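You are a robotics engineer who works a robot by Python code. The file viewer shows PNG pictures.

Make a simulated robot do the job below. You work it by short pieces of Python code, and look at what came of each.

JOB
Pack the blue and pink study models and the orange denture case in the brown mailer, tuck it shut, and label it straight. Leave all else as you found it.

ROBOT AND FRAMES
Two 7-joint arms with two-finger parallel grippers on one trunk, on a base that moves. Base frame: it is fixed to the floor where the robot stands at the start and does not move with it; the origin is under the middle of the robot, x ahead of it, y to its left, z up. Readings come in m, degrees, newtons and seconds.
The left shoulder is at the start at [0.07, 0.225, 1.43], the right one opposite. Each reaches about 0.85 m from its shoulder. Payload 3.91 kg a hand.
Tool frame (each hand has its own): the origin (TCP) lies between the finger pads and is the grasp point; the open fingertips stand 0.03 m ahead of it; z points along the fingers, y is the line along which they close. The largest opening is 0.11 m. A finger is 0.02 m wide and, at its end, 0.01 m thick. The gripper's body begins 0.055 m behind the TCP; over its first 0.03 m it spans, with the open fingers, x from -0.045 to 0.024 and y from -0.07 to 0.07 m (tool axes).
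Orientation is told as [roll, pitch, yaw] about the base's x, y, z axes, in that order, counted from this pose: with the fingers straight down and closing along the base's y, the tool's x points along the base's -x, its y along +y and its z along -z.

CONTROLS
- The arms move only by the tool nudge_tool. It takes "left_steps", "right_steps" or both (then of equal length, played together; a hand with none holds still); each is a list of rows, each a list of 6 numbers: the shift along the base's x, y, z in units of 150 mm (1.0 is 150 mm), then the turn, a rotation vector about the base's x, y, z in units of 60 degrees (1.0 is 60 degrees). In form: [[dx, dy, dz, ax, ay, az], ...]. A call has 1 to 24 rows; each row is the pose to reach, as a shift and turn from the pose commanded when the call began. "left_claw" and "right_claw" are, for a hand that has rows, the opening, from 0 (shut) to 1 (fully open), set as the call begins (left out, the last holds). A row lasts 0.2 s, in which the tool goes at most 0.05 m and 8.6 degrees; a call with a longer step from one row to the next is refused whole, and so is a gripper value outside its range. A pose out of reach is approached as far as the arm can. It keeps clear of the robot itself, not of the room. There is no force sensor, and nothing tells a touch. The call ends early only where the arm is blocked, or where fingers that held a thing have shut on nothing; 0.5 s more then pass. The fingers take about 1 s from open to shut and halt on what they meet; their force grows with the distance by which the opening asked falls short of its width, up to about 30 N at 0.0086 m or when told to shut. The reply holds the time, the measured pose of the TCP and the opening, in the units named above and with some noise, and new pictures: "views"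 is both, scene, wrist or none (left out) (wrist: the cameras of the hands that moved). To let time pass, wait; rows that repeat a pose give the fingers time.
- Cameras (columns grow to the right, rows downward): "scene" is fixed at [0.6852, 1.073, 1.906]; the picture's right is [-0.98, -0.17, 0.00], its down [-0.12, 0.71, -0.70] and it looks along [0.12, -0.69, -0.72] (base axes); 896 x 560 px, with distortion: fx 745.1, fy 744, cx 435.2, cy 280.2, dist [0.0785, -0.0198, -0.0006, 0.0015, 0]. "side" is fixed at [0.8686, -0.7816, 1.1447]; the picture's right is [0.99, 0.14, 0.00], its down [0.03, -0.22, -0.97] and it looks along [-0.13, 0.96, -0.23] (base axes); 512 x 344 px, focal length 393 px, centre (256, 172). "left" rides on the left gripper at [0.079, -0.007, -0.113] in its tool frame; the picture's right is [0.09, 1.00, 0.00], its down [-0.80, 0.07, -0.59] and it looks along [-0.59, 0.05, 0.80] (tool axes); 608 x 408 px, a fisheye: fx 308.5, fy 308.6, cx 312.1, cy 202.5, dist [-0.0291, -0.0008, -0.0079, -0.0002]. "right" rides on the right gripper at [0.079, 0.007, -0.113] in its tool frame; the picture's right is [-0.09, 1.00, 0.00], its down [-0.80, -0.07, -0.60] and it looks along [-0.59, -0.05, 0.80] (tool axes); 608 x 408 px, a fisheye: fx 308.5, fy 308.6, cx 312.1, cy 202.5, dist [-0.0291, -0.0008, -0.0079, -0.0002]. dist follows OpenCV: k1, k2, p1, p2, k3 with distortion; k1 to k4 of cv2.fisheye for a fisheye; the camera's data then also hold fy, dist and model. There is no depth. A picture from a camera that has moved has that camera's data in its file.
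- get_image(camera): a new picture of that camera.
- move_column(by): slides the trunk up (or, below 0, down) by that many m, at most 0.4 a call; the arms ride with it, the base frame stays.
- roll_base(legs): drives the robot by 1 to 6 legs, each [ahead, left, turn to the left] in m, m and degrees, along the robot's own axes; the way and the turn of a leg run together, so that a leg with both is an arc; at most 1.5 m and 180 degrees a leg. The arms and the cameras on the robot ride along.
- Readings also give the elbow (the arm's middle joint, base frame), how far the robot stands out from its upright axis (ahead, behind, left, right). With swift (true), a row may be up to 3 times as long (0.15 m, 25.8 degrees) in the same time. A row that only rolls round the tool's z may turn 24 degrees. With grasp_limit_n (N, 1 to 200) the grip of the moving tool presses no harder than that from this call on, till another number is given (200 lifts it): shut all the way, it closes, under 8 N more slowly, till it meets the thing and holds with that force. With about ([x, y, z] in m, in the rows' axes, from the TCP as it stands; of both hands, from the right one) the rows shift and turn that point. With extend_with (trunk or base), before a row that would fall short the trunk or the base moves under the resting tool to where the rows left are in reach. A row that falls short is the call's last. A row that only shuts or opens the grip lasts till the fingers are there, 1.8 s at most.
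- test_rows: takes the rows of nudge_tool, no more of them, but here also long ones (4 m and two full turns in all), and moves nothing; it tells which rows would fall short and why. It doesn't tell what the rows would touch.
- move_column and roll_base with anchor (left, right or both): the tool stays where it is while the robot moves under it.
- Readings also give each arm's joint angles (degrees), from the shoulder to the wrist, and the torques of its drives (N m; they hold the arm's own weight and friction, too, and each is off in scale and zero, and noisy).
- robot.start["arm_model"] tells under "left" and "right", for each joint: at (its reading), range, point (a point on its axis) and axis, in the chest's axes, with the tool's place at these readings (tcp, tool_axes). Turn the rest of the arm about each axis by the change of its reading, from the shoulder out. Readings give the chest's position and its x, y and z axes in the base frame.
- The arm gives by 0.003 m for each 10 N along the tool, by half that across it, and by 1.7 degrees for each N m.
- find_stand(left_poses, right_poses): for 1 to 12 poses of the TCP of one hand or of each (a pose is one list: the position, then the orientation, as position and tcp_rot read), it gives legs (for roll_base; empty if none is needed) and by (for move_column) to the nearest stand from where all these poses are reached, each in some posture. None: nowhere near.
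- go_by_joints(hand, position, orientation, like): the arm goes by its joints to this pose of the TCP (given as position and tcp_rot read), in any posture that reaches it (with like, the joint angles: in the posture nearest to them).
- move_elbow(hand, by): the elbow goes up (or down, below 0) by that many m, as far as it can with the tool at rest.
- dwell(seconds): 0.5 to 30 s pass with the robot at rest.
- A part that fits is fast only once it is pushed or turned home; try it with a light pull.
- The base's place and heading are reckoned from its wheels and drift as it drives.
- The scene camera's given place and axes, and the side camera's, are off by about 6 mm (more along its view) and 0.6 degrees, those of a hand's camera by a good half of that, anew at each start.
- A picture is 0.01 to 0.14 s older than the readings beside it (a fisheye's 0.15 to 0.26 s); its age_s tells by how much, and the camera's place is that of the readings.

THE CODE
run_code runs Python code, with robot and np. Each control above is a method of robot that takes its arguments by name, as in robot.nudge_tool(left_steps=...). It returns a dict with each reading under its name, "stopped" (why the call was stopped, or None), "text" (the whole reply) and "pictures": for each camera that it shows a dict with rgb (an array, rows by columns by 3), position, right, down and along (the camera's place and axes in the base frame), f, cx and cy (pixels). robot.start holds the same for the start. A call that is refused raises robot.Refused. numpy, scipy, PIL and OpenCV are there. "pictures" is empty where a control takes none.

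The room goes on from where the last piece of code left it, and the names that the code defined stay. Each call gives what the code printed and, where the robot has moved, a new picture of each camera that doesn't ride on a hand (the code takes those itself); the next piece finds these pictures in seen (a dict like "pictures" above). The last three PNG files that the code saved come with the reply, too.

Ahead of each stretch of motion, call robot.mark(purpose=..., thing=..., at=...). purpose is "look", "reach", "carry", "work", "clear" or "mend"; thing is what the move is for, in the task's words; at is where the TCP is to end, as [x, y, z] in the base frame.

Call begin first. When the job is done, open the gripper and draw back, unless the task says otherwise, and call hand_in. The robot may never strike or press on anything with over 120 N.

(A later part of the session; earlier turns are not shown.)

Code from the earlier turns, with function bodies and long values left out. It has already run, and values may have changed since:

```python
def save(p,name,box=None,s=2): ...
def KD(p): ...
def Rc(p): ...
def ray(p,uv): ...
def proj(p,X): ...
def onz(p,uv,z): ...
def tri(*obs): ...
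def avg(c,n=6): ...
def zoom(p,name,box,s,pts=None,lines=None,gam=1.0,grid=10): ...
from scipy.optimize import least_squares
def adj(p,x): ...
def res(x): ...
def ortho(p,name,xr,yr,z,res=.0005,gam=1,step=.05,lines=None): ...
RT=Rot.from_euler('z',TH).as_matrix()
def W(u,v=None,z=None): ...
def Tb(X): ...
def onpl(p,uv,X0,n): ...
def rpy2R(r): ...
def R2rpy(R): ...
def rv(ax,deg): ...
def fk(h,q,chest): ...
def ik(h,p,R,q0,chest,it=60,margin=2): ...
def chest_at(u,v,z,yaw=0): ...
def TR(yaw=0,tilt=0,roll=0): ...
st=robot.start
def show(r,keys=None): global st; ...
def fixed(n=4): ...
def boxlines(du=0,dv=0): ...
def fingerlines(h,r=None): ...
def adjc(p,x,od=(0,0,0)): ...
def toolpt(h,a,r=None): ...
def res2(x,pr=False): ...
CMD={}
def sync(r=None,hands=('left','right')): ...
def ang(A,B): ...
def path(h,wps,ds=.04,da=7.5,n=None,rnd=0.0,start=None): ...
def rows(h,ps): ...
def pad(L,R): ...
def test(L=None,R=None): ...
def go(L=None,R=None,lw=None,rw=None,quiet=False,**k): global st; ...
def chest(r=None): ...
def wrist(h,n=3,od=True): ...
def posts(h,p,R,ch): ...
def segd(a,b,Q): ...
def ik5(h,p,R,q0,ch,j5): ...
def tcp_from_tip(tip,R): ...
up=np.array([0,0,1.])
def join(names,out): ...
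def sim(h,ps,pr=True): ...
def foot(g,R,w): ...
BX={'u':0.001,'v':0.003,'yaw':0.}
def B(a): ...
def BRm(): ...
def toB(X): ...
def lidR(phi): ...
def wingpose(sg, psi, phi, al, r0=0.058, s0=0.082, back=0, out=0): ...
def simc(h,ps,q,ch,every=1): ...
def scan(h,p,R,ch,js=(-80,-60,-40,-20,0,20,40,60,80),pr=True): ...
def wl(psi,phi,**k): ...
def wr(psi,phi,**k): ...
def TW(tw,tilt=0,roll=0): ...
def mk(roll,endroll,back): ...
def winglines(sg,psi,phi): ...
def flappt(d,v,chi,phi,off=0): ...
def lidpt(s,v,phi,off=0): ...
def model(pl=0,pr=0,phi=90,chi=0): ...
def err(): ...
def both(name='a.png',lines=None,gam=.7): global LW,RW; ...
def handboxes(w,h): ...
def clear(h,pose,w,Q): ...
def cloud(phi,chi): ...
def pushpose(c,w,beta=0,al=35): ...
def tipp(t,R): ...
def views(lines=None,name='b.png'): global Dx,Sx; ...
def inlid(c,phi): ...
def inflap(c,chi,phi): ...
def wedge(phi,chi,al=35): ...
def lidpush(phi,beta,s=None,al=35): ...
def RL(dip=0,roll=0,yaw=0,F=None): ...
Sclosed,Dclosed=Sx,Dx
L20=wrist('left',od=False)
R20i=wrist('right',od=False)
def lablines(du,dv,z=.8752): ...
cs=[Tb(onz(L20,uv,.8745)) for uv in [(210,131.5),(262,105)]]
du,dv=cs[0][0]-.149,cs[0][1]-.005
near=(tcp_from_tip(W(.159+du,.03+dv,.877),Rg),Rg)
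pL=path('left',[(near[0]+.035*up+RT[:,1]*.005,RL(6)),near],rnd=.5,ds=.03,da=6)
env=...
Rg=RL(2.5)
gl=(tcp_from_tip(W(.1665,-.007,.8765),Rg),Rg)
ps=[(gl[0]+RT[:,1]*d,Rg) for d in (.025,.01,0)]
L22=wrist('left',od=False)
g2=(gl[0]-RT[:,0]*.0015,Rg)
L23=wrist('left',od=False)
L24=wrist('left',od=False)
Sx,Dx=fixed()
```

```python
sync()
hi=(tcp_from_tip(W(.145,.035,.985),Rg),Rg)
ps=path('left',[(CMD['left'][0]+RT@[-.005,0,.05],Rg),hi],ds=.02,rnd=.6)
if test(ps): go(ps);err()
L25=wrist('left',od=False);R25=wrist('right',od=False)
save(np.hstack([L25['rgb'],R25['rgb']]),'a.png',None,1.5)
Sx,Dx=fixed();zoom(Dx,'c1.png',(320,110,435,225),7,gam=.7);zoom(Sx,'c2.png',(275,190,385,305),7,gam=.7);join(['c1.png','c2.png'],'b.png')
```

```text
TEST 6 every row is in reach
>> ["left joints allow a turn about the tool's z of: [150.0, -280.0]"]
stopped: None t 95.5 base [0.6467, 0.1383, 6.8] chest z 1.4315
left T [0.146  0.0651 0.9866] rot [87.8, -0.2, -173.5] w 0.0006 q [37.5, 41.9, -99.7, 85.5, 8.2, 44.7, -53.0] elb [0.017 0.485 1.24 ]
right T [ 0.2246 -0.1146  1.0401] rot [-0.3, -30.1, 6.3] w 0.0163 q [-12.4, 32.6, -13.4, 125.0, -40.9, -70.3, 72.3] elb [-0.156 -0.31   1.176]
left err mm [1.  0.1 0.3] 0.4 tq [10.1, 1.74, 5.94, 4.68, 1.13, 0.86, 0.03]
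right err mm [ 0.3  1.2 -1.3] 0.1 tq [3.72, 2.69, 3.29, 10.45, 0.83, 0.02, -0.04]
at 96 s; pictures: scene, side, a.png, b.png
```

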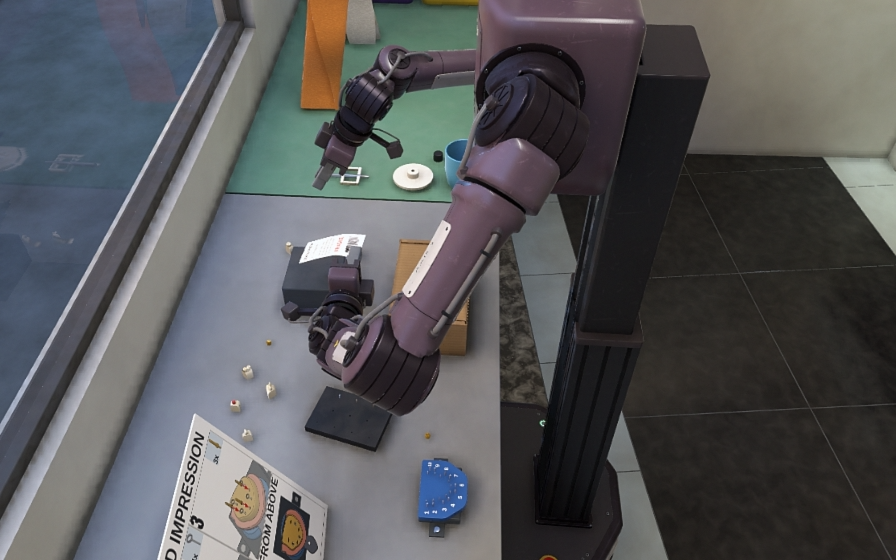

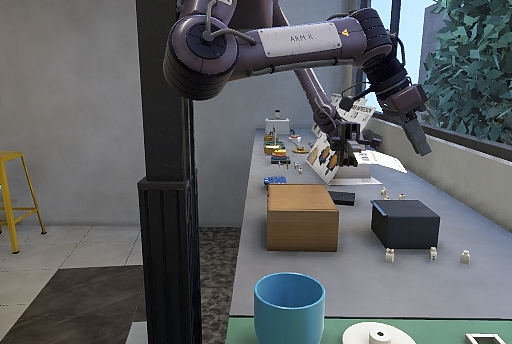

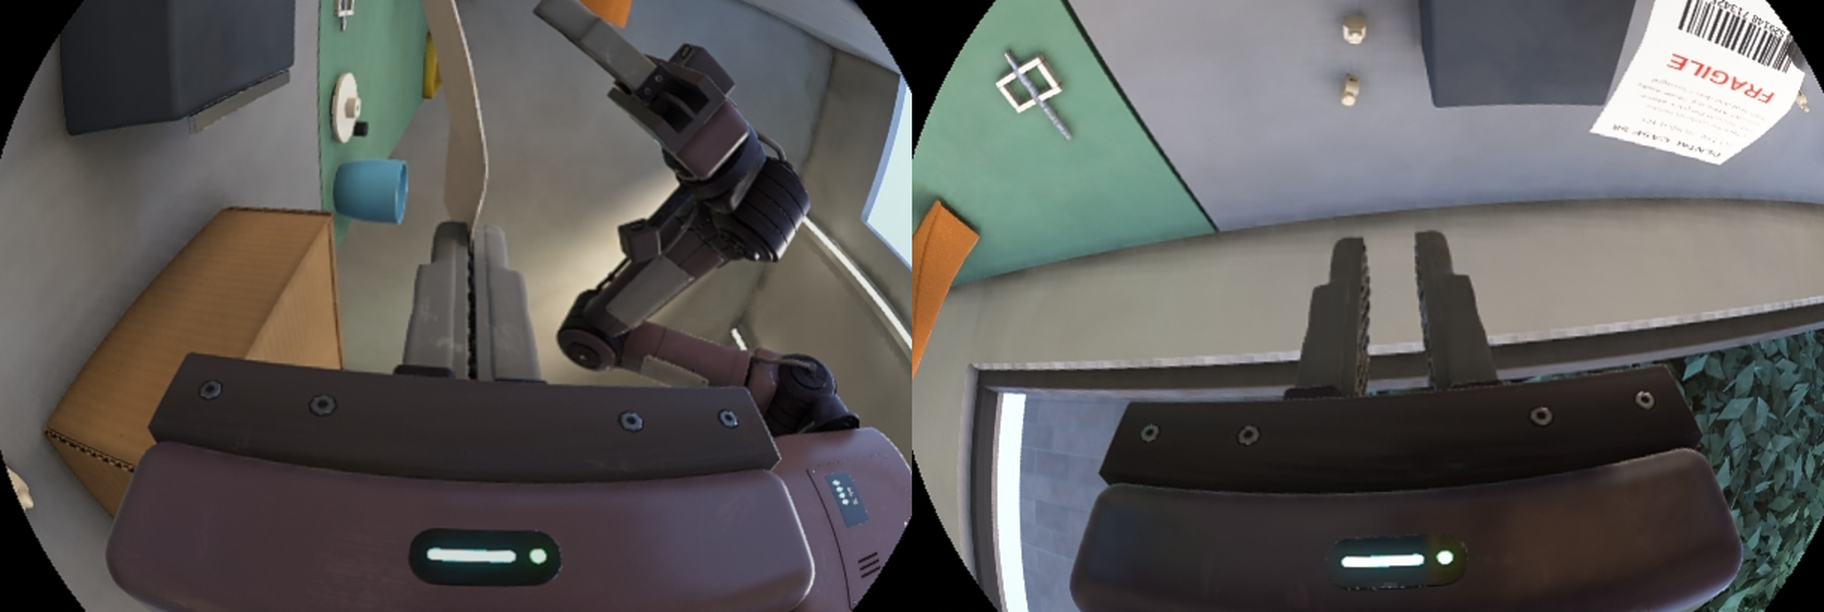

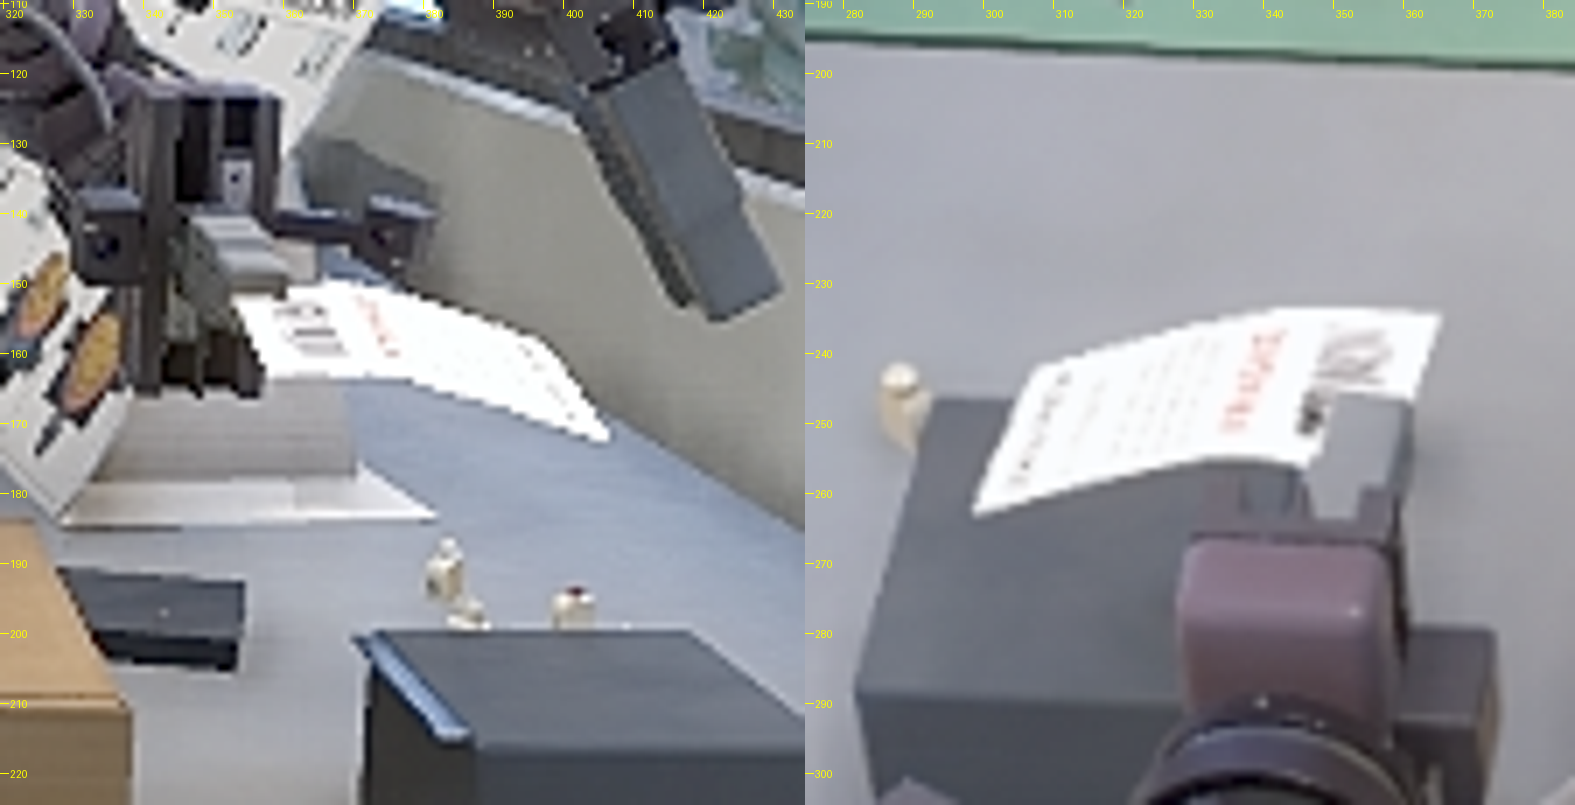

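```python
off=np.array([du,dv,0])
tipT=Tb(toolpt('left',[0,0,.03]));print('tip',tipT)
for n,a,b in [('front right',(365.5,234.5),(357,163.8)),('far right',(306.3,241.8),(406.7,172.5)),('far left',(298.5,263.3),(397.3,158)),('finger tip top back',(350,245.7),(360.5,148.3))]:
    X,e=tri((Sx,a),(Dx,b));print(n,Tb(X)+off-tipT,e)
zoom(R25,'a.png',(430,0,608,130),7,grid=10)
ortho(Sclosed,'b.png',(.74,.97),(-.06,.24),.8905,res=.0003,step=.02)
```

```text
tip [0.1459 0.0351 0.9854]
front right [-0.0093 -0.0564 -0.0142] [0.0009, 0.0009]
far right [ 0.1025 -0.0503 -0.0342] [0.0013, 0.0013]
far left [ 0.103   0.0238 -0.0169] [0.0007, 0.0007]
finger tip top back [0.0103 0.0014 0.0102] [0.0006, 0.0006]
at 96 s; pictures: a.png, b.png
```

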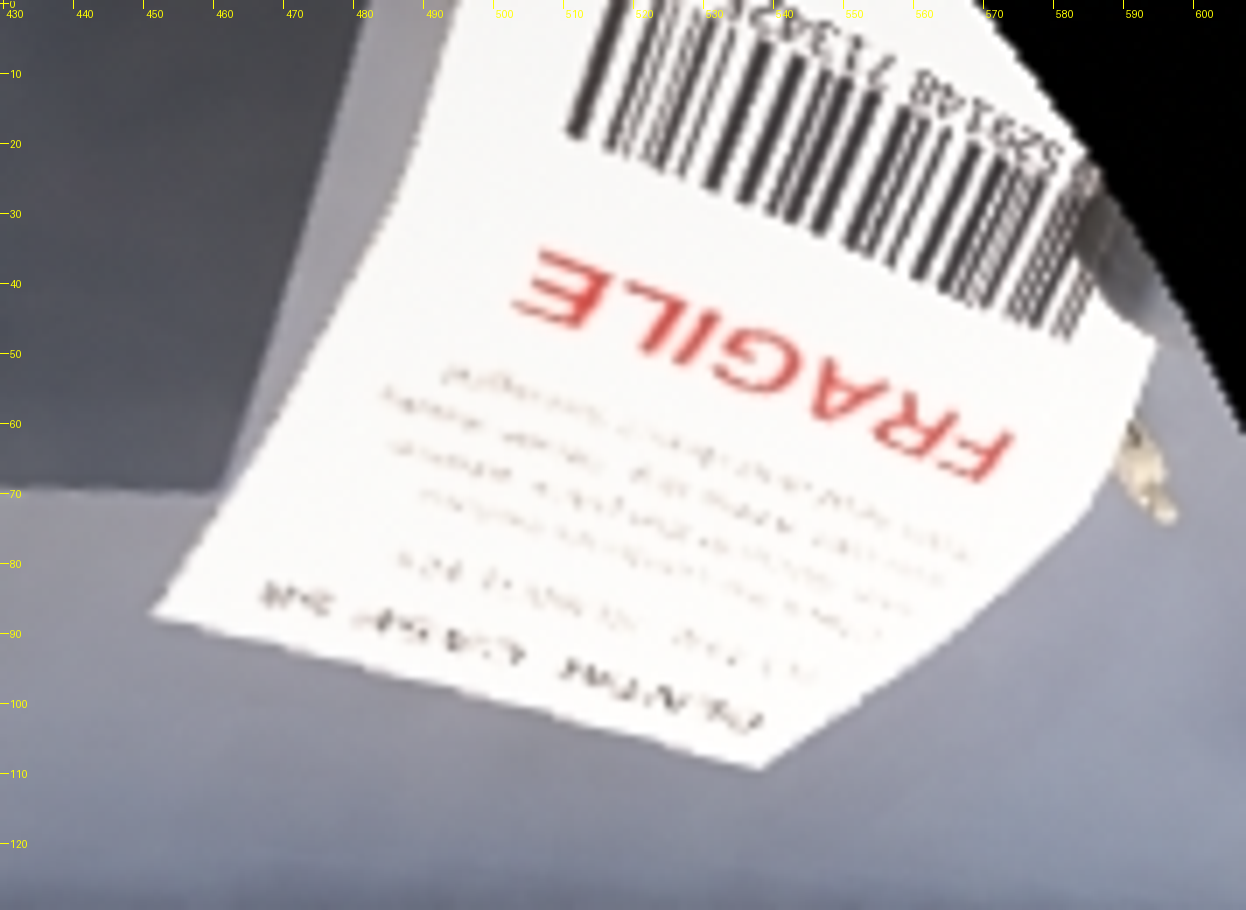

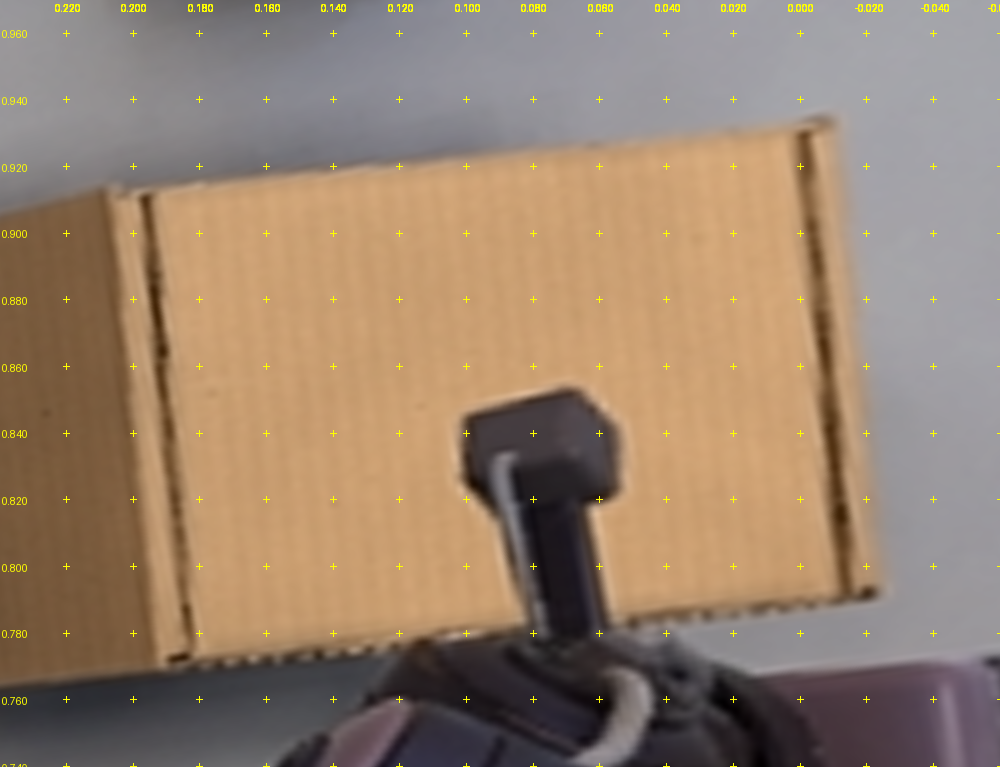

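```python
r=robot.roll_base(legs=[[-.195,0,0]]);show(r);sync()
Sx,Dx=fixed()
R26=wrist('right',od=False);L26=wrist('left',od=False)
# lid centre and heading from the scene camera (fixed-camera frame)
Cc=np.array([[.9135,.208],[.9345,-.0098],[.7905,-.0235],[.770,.1925]]);cen=Cc.mean(0);e=(Cc[0]+Cc[3]-Cc[1]-Cc[2]);f=(Cc[0]+Cc[1]-Cc[2]-Cc[3])
print(Tb([*cen,0]),np.degrees(np.arctan2(-e[0],e[1]))-6.7,np.degrees(np.arctan2(f[1],f[0]))-6.7)
BX.update(u=.0057+.005,v=.001+.007,yaw=-1.05)
zoom(R26,'a.png',(280,0,608,200),4.5,lines=model()[:2],grid=20)
zoom(L26,'b.png',(0,0,400,260),3,lines=model()[:2],grid=20)
views(name='c.png')
```

```text
stopped: None t 97.7 base [0.4546, 0.1176, 6.8] chest z 1.431
left T [-0.0483  0.067   0.9868] rot [87.9, -0.1, -173.4] w 0.0006 q [37.4, 41.9, -99.7, 85.4, 8.2, 44.8, -53.0] elb [-0.179  0.487  1.242]
right T [ 0.0305 -0.1137  1.0407] rot [-0.3, -30.1, 6.4] w 0.0163 q [-12.4, 32.6, -13.4, 125.0, -40.9, -70.3, 72.3] elb [-0.35  -0.308  1.179]
[0.0056 0.0012 0.    ] -1.2353605189580525 -0.9006282654794919
at 98 s; pictures: scene, side, a.png, b.png, c.png
```

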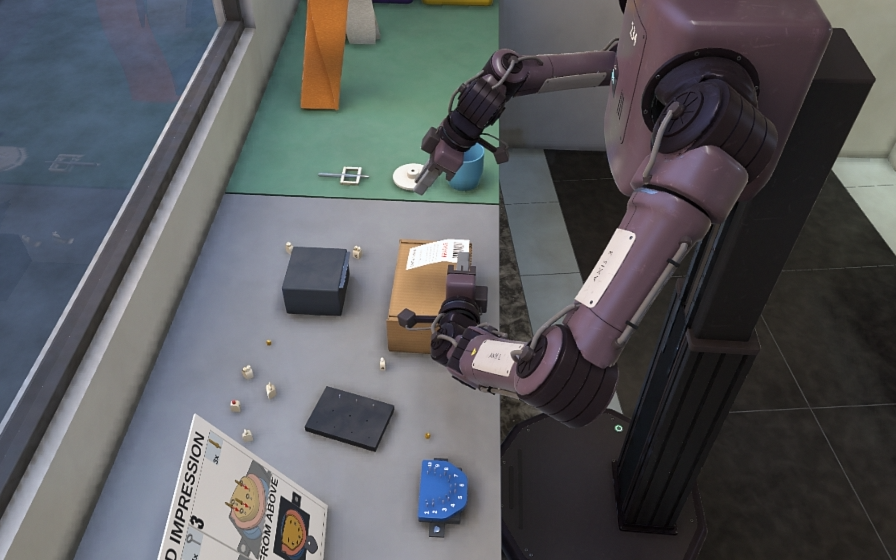

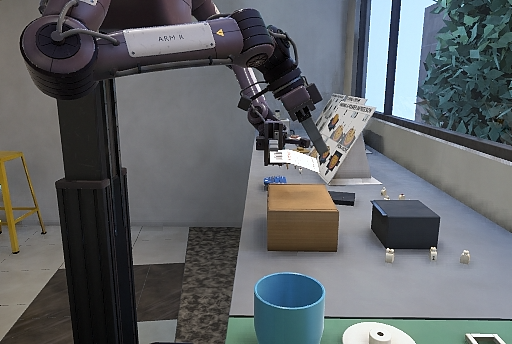

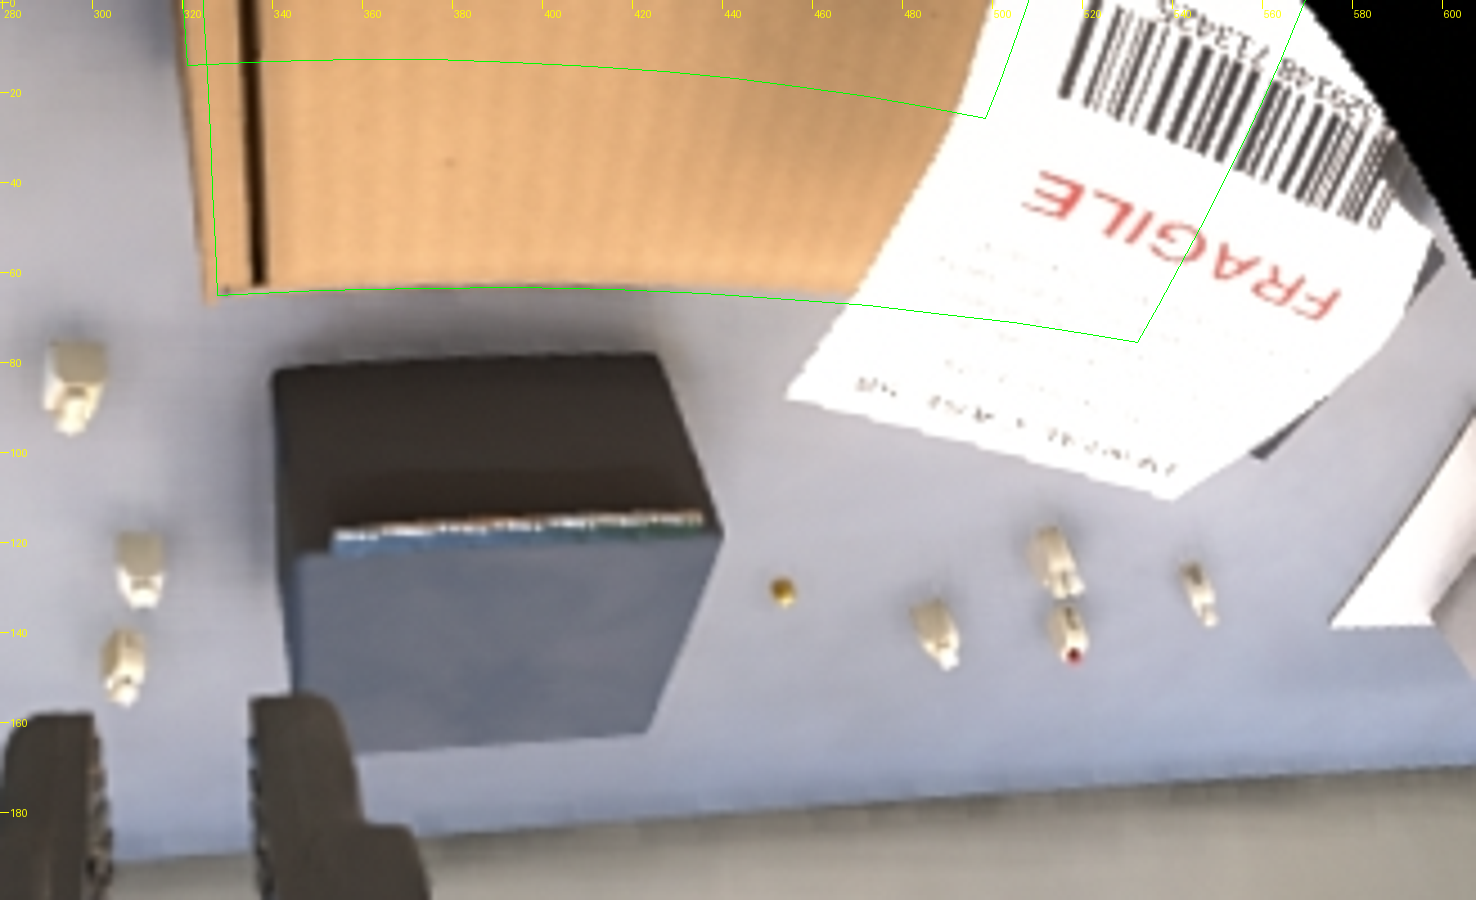

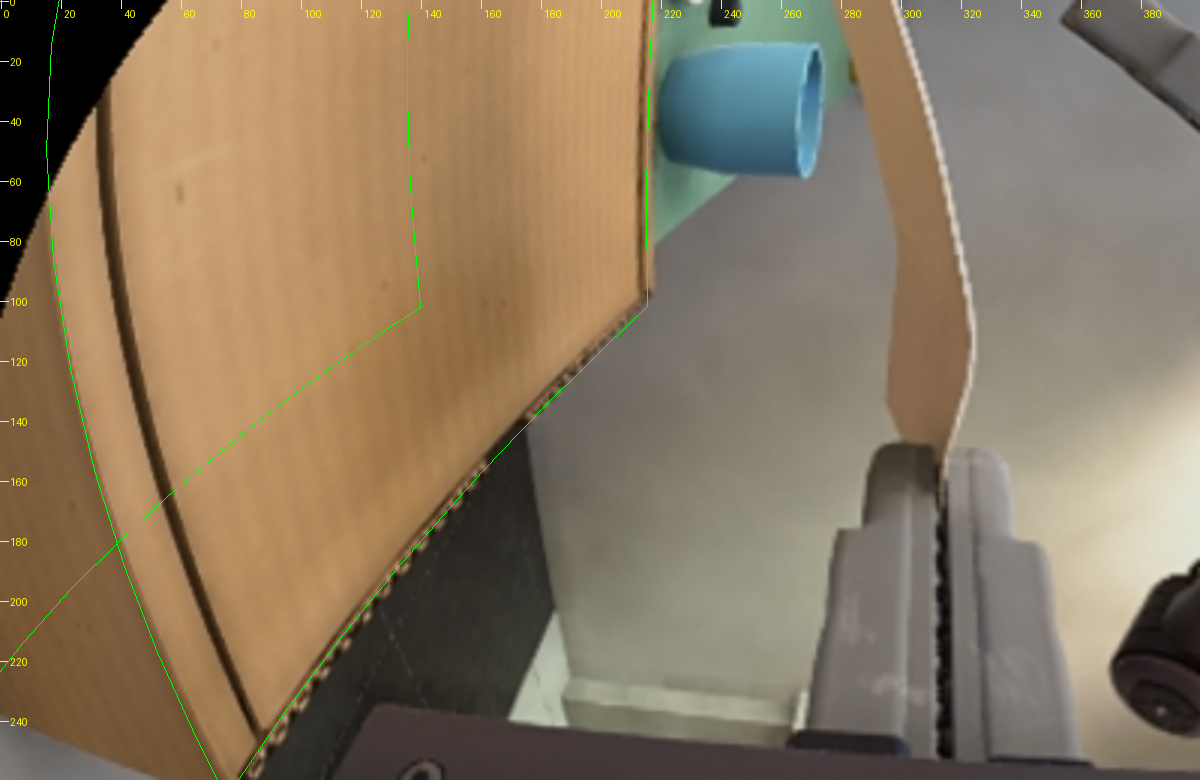

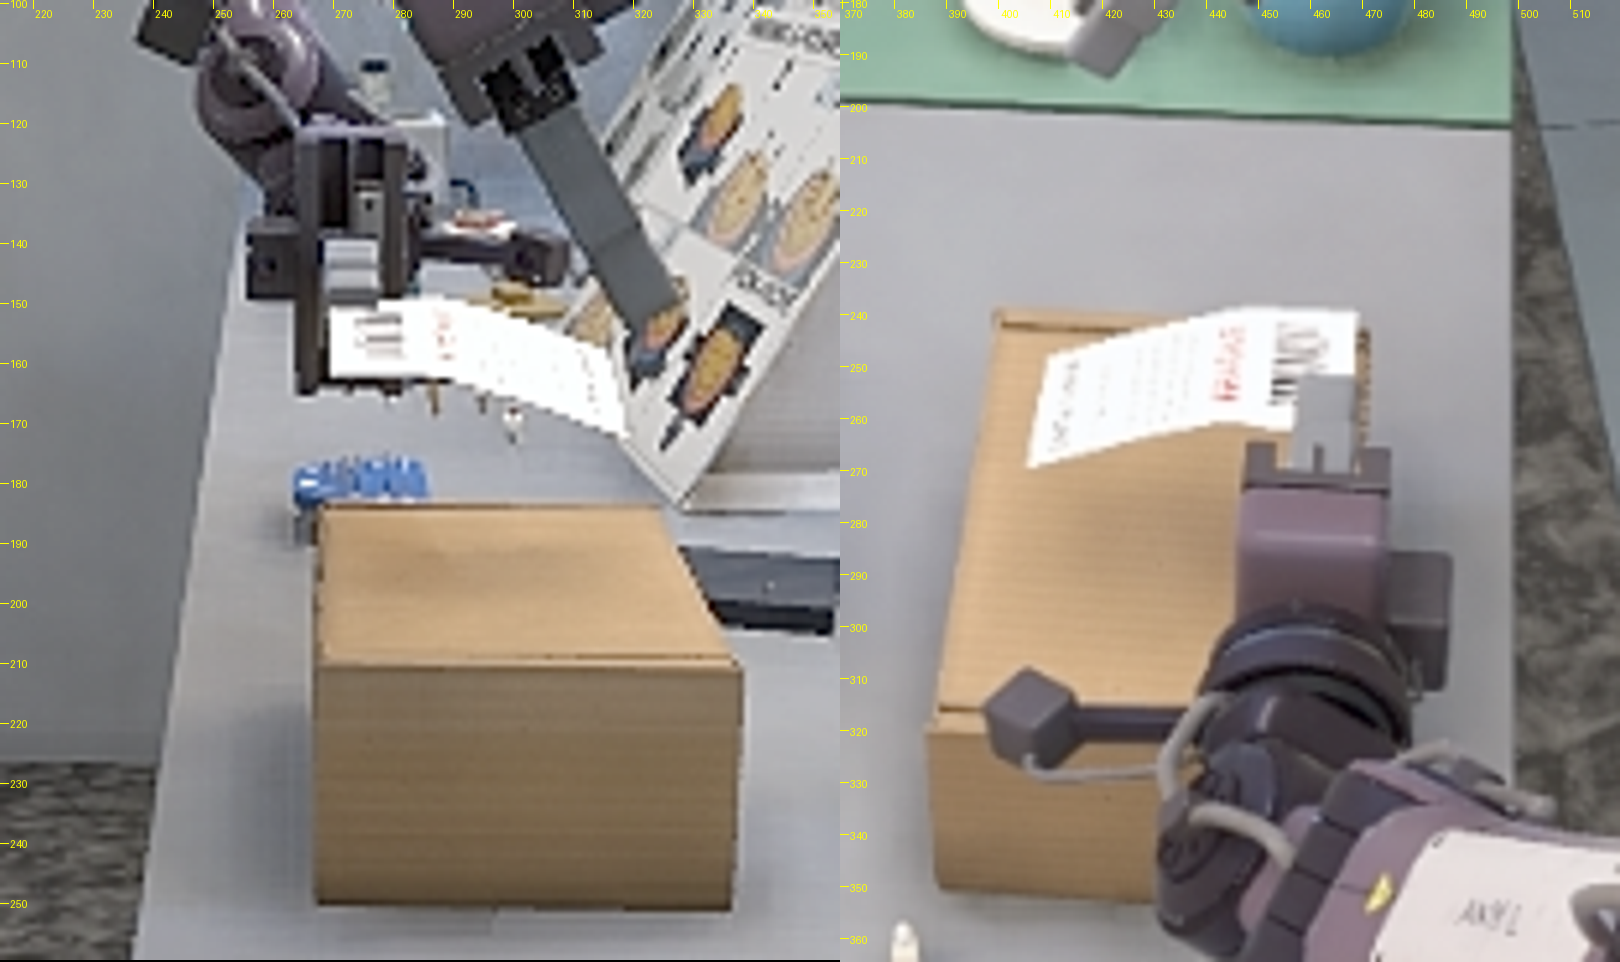

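```python
BX.update(u=.0113,v=.007,yaw=-1.05)
def lp(u,v,z,dip,roll,yaw=0):
    R=RL(dip,roll,yaw,F=BRm());return (tcp_from_tip(B([u,v,z]),R),R)
Rv=TW(0,0)
def rp(u,v,z,R=None):
    R=Rv if R is None else R;return (tcp_from_tip(B([u,v,z]),R),R)
pR=path('right',[rp(.03,-.065,.965)],da=5,ds=.03)
pL=path('left',[lp(-.047,.036,.96,0,1),lp(-.047,.035,.936,-4,2)],n=len(pR))
rim=cloud(0,90)['rim']
print([clear('left',p,.001,rim) for p in pL])
simc('right',pR+[rp(.05,.01,.893),rp(-.045,.04,.893),rp(-.045,-.02,.893)],st['right_joint angles'],chest(),2)
if test(pL,pR):
    test(pL+[lp(-.048,.034,.911,0,4)],pR+[rp(.05,.01,.893),rp(.0,.01,.893)])
    go(pL,pR,rw=0);err()
Sx,Dx=fixed();R27=wrist('right',od=False);L27=wrist('left',od=False)
zoom(R27,'a.png',(200,0,608,240),3.6,lines=model()[:2],grid=20)
zoom(Dx,'c1.png',(250,130,350,225),8,gam=.8);zoom(Sx,'c2.png',(380,230,490,335),7.3,gam=.8);join(['c1.png','c2.png'],'b.png')
zoom(L27,'c.png',(100,0,450,300),3,lines=model()[:2],grid=20)
```

```text
[(0.0376, 'rail'), (0.0308, 'rail'), (0.0245, 'rail'), (0.0186, 'rail'), (0.0126, 'rail'), (0.0107, 'rail'), (0.009, 'rail')]
right 0 [ 0.032 -0.106  1.034] [-10.  21.  -8. 121. -52. -76.  71.] 0.0 elb [-0.347 -0.254  1.15 ]
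right 2 [ 0.035 -0.09   1.021] [ -7.   1.   0. 113. -63. -89.  64.] 0.0001 elb [-0.333 -0.158  1.131]
right 4 [ 0.037 -0.074  1.008] [ -3.  -9.   4. 106. -62. -99.  57.] 0.0 elb [-0.311 -0.106  1.134]
right 6 [ 0.04  -0.059  0.995] [   2.  -14.    7.   98.  -59. -107.   53.] 0.0 elb [-0.286 -0.081  1.141]
right 8 [-0.033  0.048  0.923] [ -1.   0. -24.  91. -55. -91.  80.] 0.0 elb [-0.306 -0.144  1.131]
right 9 [-0.034 -0.012  0.923] [ -6.   1. -13.  97. -60. -91.  75.] 0.0001 elb [-0.332 -0.153  1.131]
TEST 7 every row is in reach
TEST 9 every row is in reach
>> ["left joints allow a turn about the tool's z of: [180.0, -300.0]", "right joints allow a turn about the tool's z of: [200.0, 0.0]"]
stopped: None t 101.0 base [0.4547, 0.1176, 6.8] chest z 1.4309
left T [-0.034   0.0721  0.9348] rot [93.8, -2.0, -174.1] w 0.0006 q [30.7, 30.7, -95.1, 63.2, 10.9, 60.9, -50.8] elb [-0.183  0.438  1.197]
right T [ 0.0408 -0.0586  0.993 ] rot [0.2, 0.0, 5.7] w 0.0 q [-2.6, -4.8, -6.0, 103.5, -23.1, -102.2, 29.7] elb [-0.307 -0.124  1.132]
left err mm [ 0.6 -0.7  0.9] 0.3 tq [10.44, 1.88, 4.53, 4.27, 0.95, 0.71, -0.05]
right err mm [ 0.7 -0.  -2. ] 0.2 tq [5.0, -1.74, -0.26, 12.09, -0.07, 0.01, -0.01]
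at 101 s; pictures: scene, side, a.png, b.png, c.png
```

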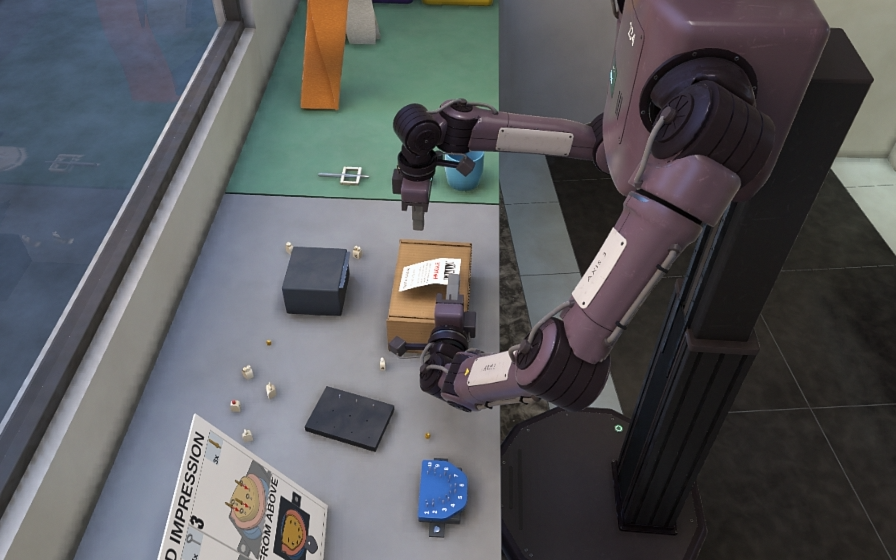

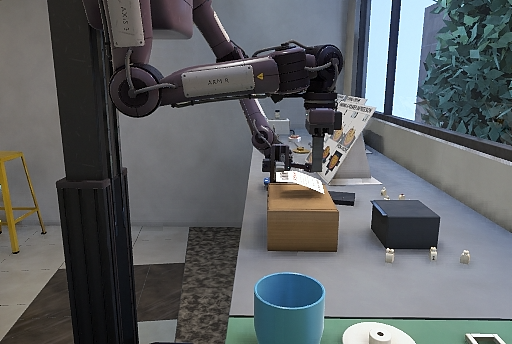

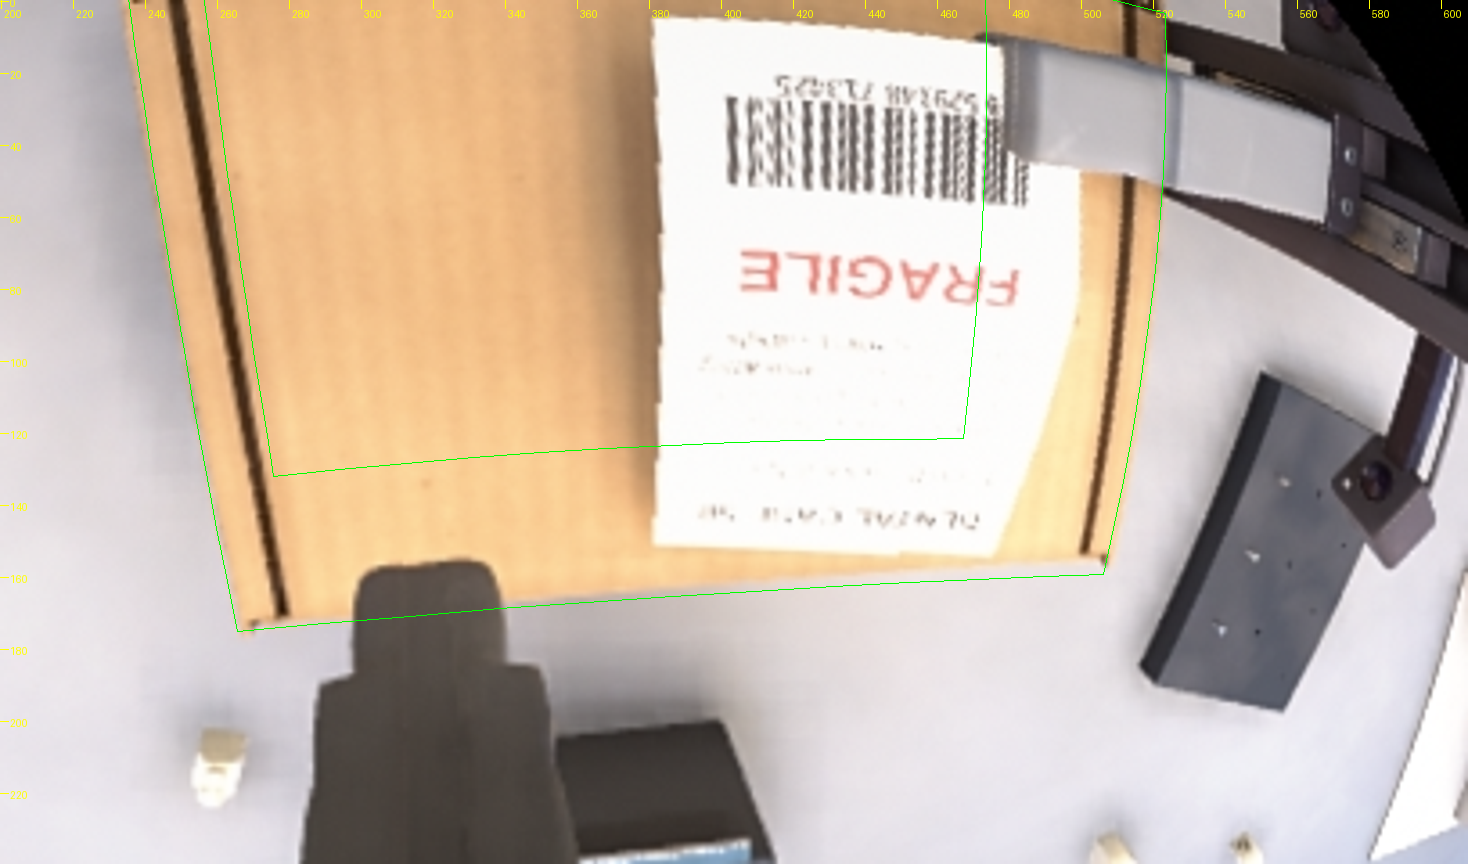

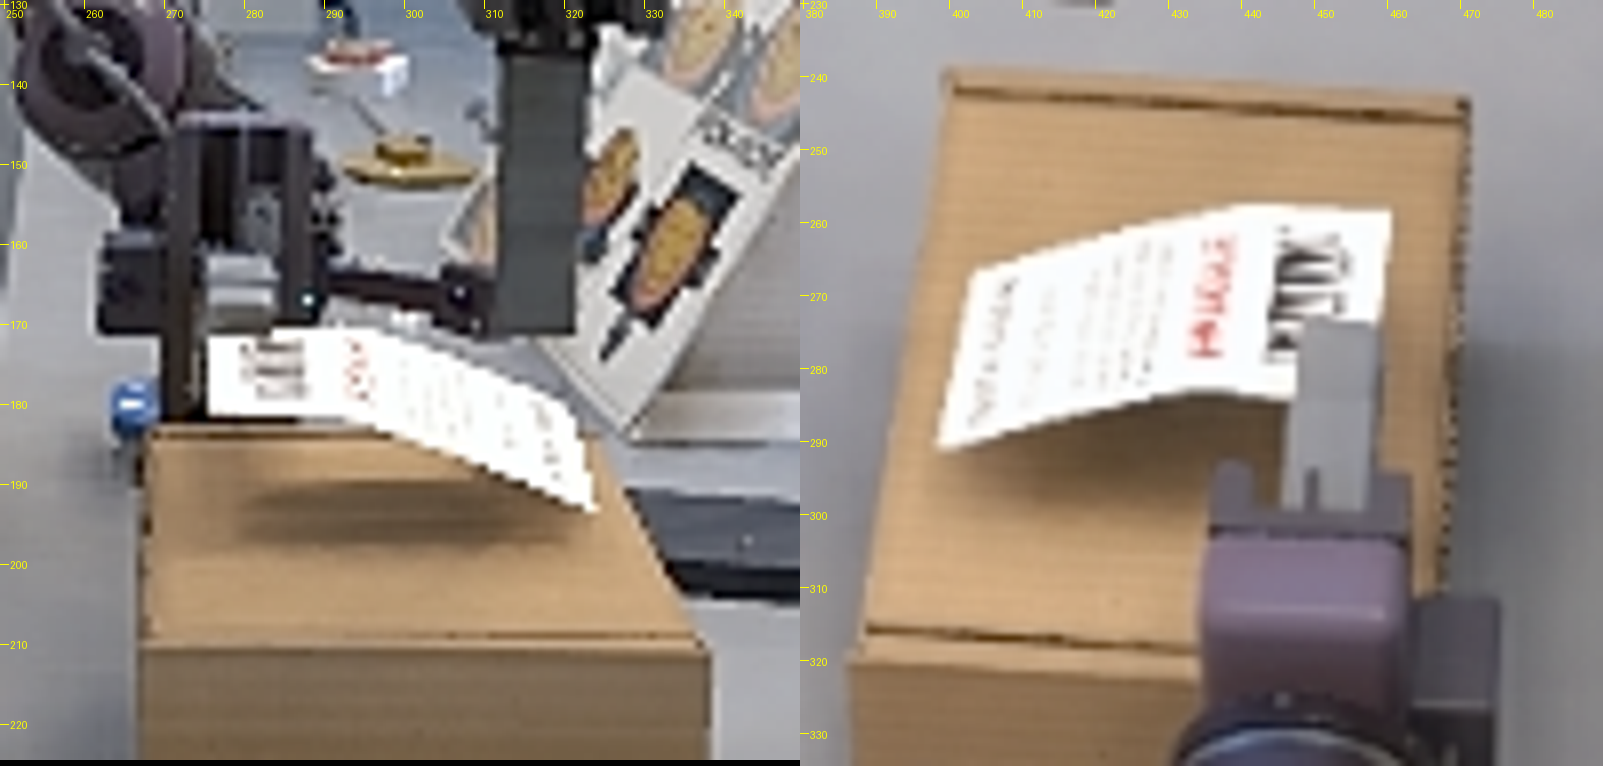

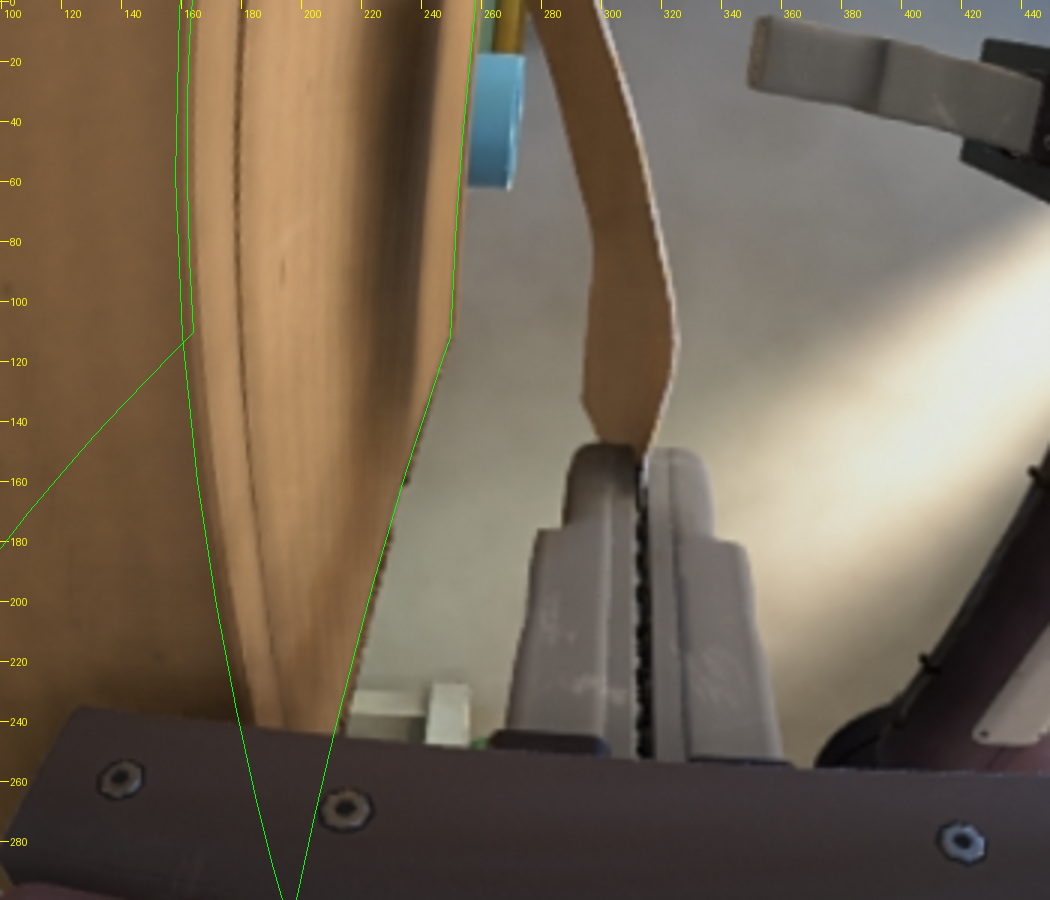

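```python
def toBf(X): return (Tb(X)-[.0056,.0012,0])@rv([0,0,1],-1.05)
def regR(p,obs):
    "register a hand picture to the fixed-camera frame by lid points (box coordinates)"
    def f(x):
        q=adj(p,x);return np.r_[np.concatenate([proj(q,W(np.array([.0056,.0012,0])+rv([0,0,1],-1.05)@np.array(a)))[0]-uv for a,uv in obs]),(x[:3]+RT@[.005,.006,0])/.003,x[3:]/.003]
    s=least_squares(f,np.zeros(6),x_scale=.01);print('reg',s.x,s.fun[:2*len(obs)].round(1));return adj(p,s.x)
Rr_=regR(R27,[((.072,-.1085,.89),(266.5,175.5)),((.072,.1085,.89),(507.5,157))])
C={}
for n,o in [('front right',[(Sx,(460.5,258.3)),(Dx,(275.3,181.2)),(Rr_,(380.7,4.5))]),('far right',[(Sx,(403.5,266.5)),(Dx,(324,193.5)),(Rr_,(381,151))]),('far left',[(Sx,(398.3,291.3)),(Dx,(320,179.5)),(Rr_,(475.5,153.7))])]:
    X,e=tri(*o);C[n]=toBf(X);print(n,C[n],e,toBf(tri(*o[:2])[0]))
print('tip',toB(toolpt('left',[0,0,.03])))
e=C['far left']-C['far right'];print('far edge yaw',np.degrees(np.arctan2(-e[0],e[1])),'tilt',np.degrees(np.arctan2(e[2],e[1])))
f=C['far right']-C['front right'];print('right edge yaw',np.degrees(np.arctan2(f[1],f[0])))
```

```text
reg [-0.0041 -0.0073 -0.0006  0.0009  0.0001 -0.0022] [-0.1 -1.  -0.1  1.1]
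front right [-0.054  -0.0227  0.9289] [0.0003, 0.0005, 0.0004] [-0.0541 -0.0233  0.9288]
far right [ 0.0545 -0.019   0.901 ] [0.0011, 0.0011, 0.0013] [ 0.0549 -0.0208  0.9008]
far left [0.0549 0.0571 0.9131] [0.0008, 0.0006, 0.0013] [0.0554 0.0575 0.9136]
tip [-0.0463  0.0343  0.9368]
far edge yaw -0.2941863027162042 tilt 9.05299125001768
right edge yaw 1.9322683975262331
at 101 s; pictures: none, as the robot has not moved
```

```python
sync()
pL=[lp(-.044,.0315,.932,-4,2),lp(-.0435,.031,.926,-4,2),lp(-.0445,.0315,.921,-3.5,1.5),lp(-.0455,.0323,.916,-2.2,1),lp(-.0463,.033,.9125,-1,.5)]
print([clear('left',p,.001,np.vstack([rim,cloud(0,90)['lid']])) for p in pL])
go(pL);err()
def look():
    global Sx,Dx,RW,LW
    Sx,Dx=fixed();RW=wrist('right',od=False);LW=wrist('left',od=False)
    zoom(RW,'a.png',(120,0,608,260),3,grid=20)
    zoom(Dx,'c1.png',(250,130,350,225),8,gam=.8);zoom(Sx,'c2.png',(380,230,490,335),7.3,gam=.8);join(['c1.png','c2.png'],'b.png')
    zoom(LW,'c.png',(150,0,450,300),3,grid=20)
look();print('tip',toB(toolpt('left',[0,0,.03])))
```

```text
[(0.0056, 'rail'), (0.005, 'rail'), (0.0062, 'rail'), (0.0059, 'fin-'), (0.0038, 'fin-')]
>> ["left joints allow a turn about the tool's z of: [180.0, -300.0]"]
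stopped: None t 102.8 base [0.4547, 0.1176, 6.8] chest z 1.4309
left T [-0.0328  0.0704  0.9115] rot [91.0, -0.8, -174.6] w 0.0006 q [31.0, 27.7, -96.9, 58.1, 10.6, 61.0, -52.5] elb [-0.177  0.423  1.191]
right T [ 0.0408 -0.0583  0.993 ] rot [0.2, 0.0, 5.7] w 0.0 q [-2.6, -4.8, -6.1, 103.5, -23.1, -102.2, 29.7] elb [-0.307 -0.124  1.132]
left err mm [ 1.  -0.4 -0.5] 0.4 tq [9.9, 1.61, 4.22, 3.98, 1.02, 0.7, -0.06]
right err mm [-0.1  0.3  0. ] 0.0 tq [5.34, -1.9, -0.3, 11.55, 0.01, 0.01, 0.01]
tip [-0.0454  0.0326  0.912 ]
at 103 s; pictures: scene, side, a.png, b.png, c.png
```

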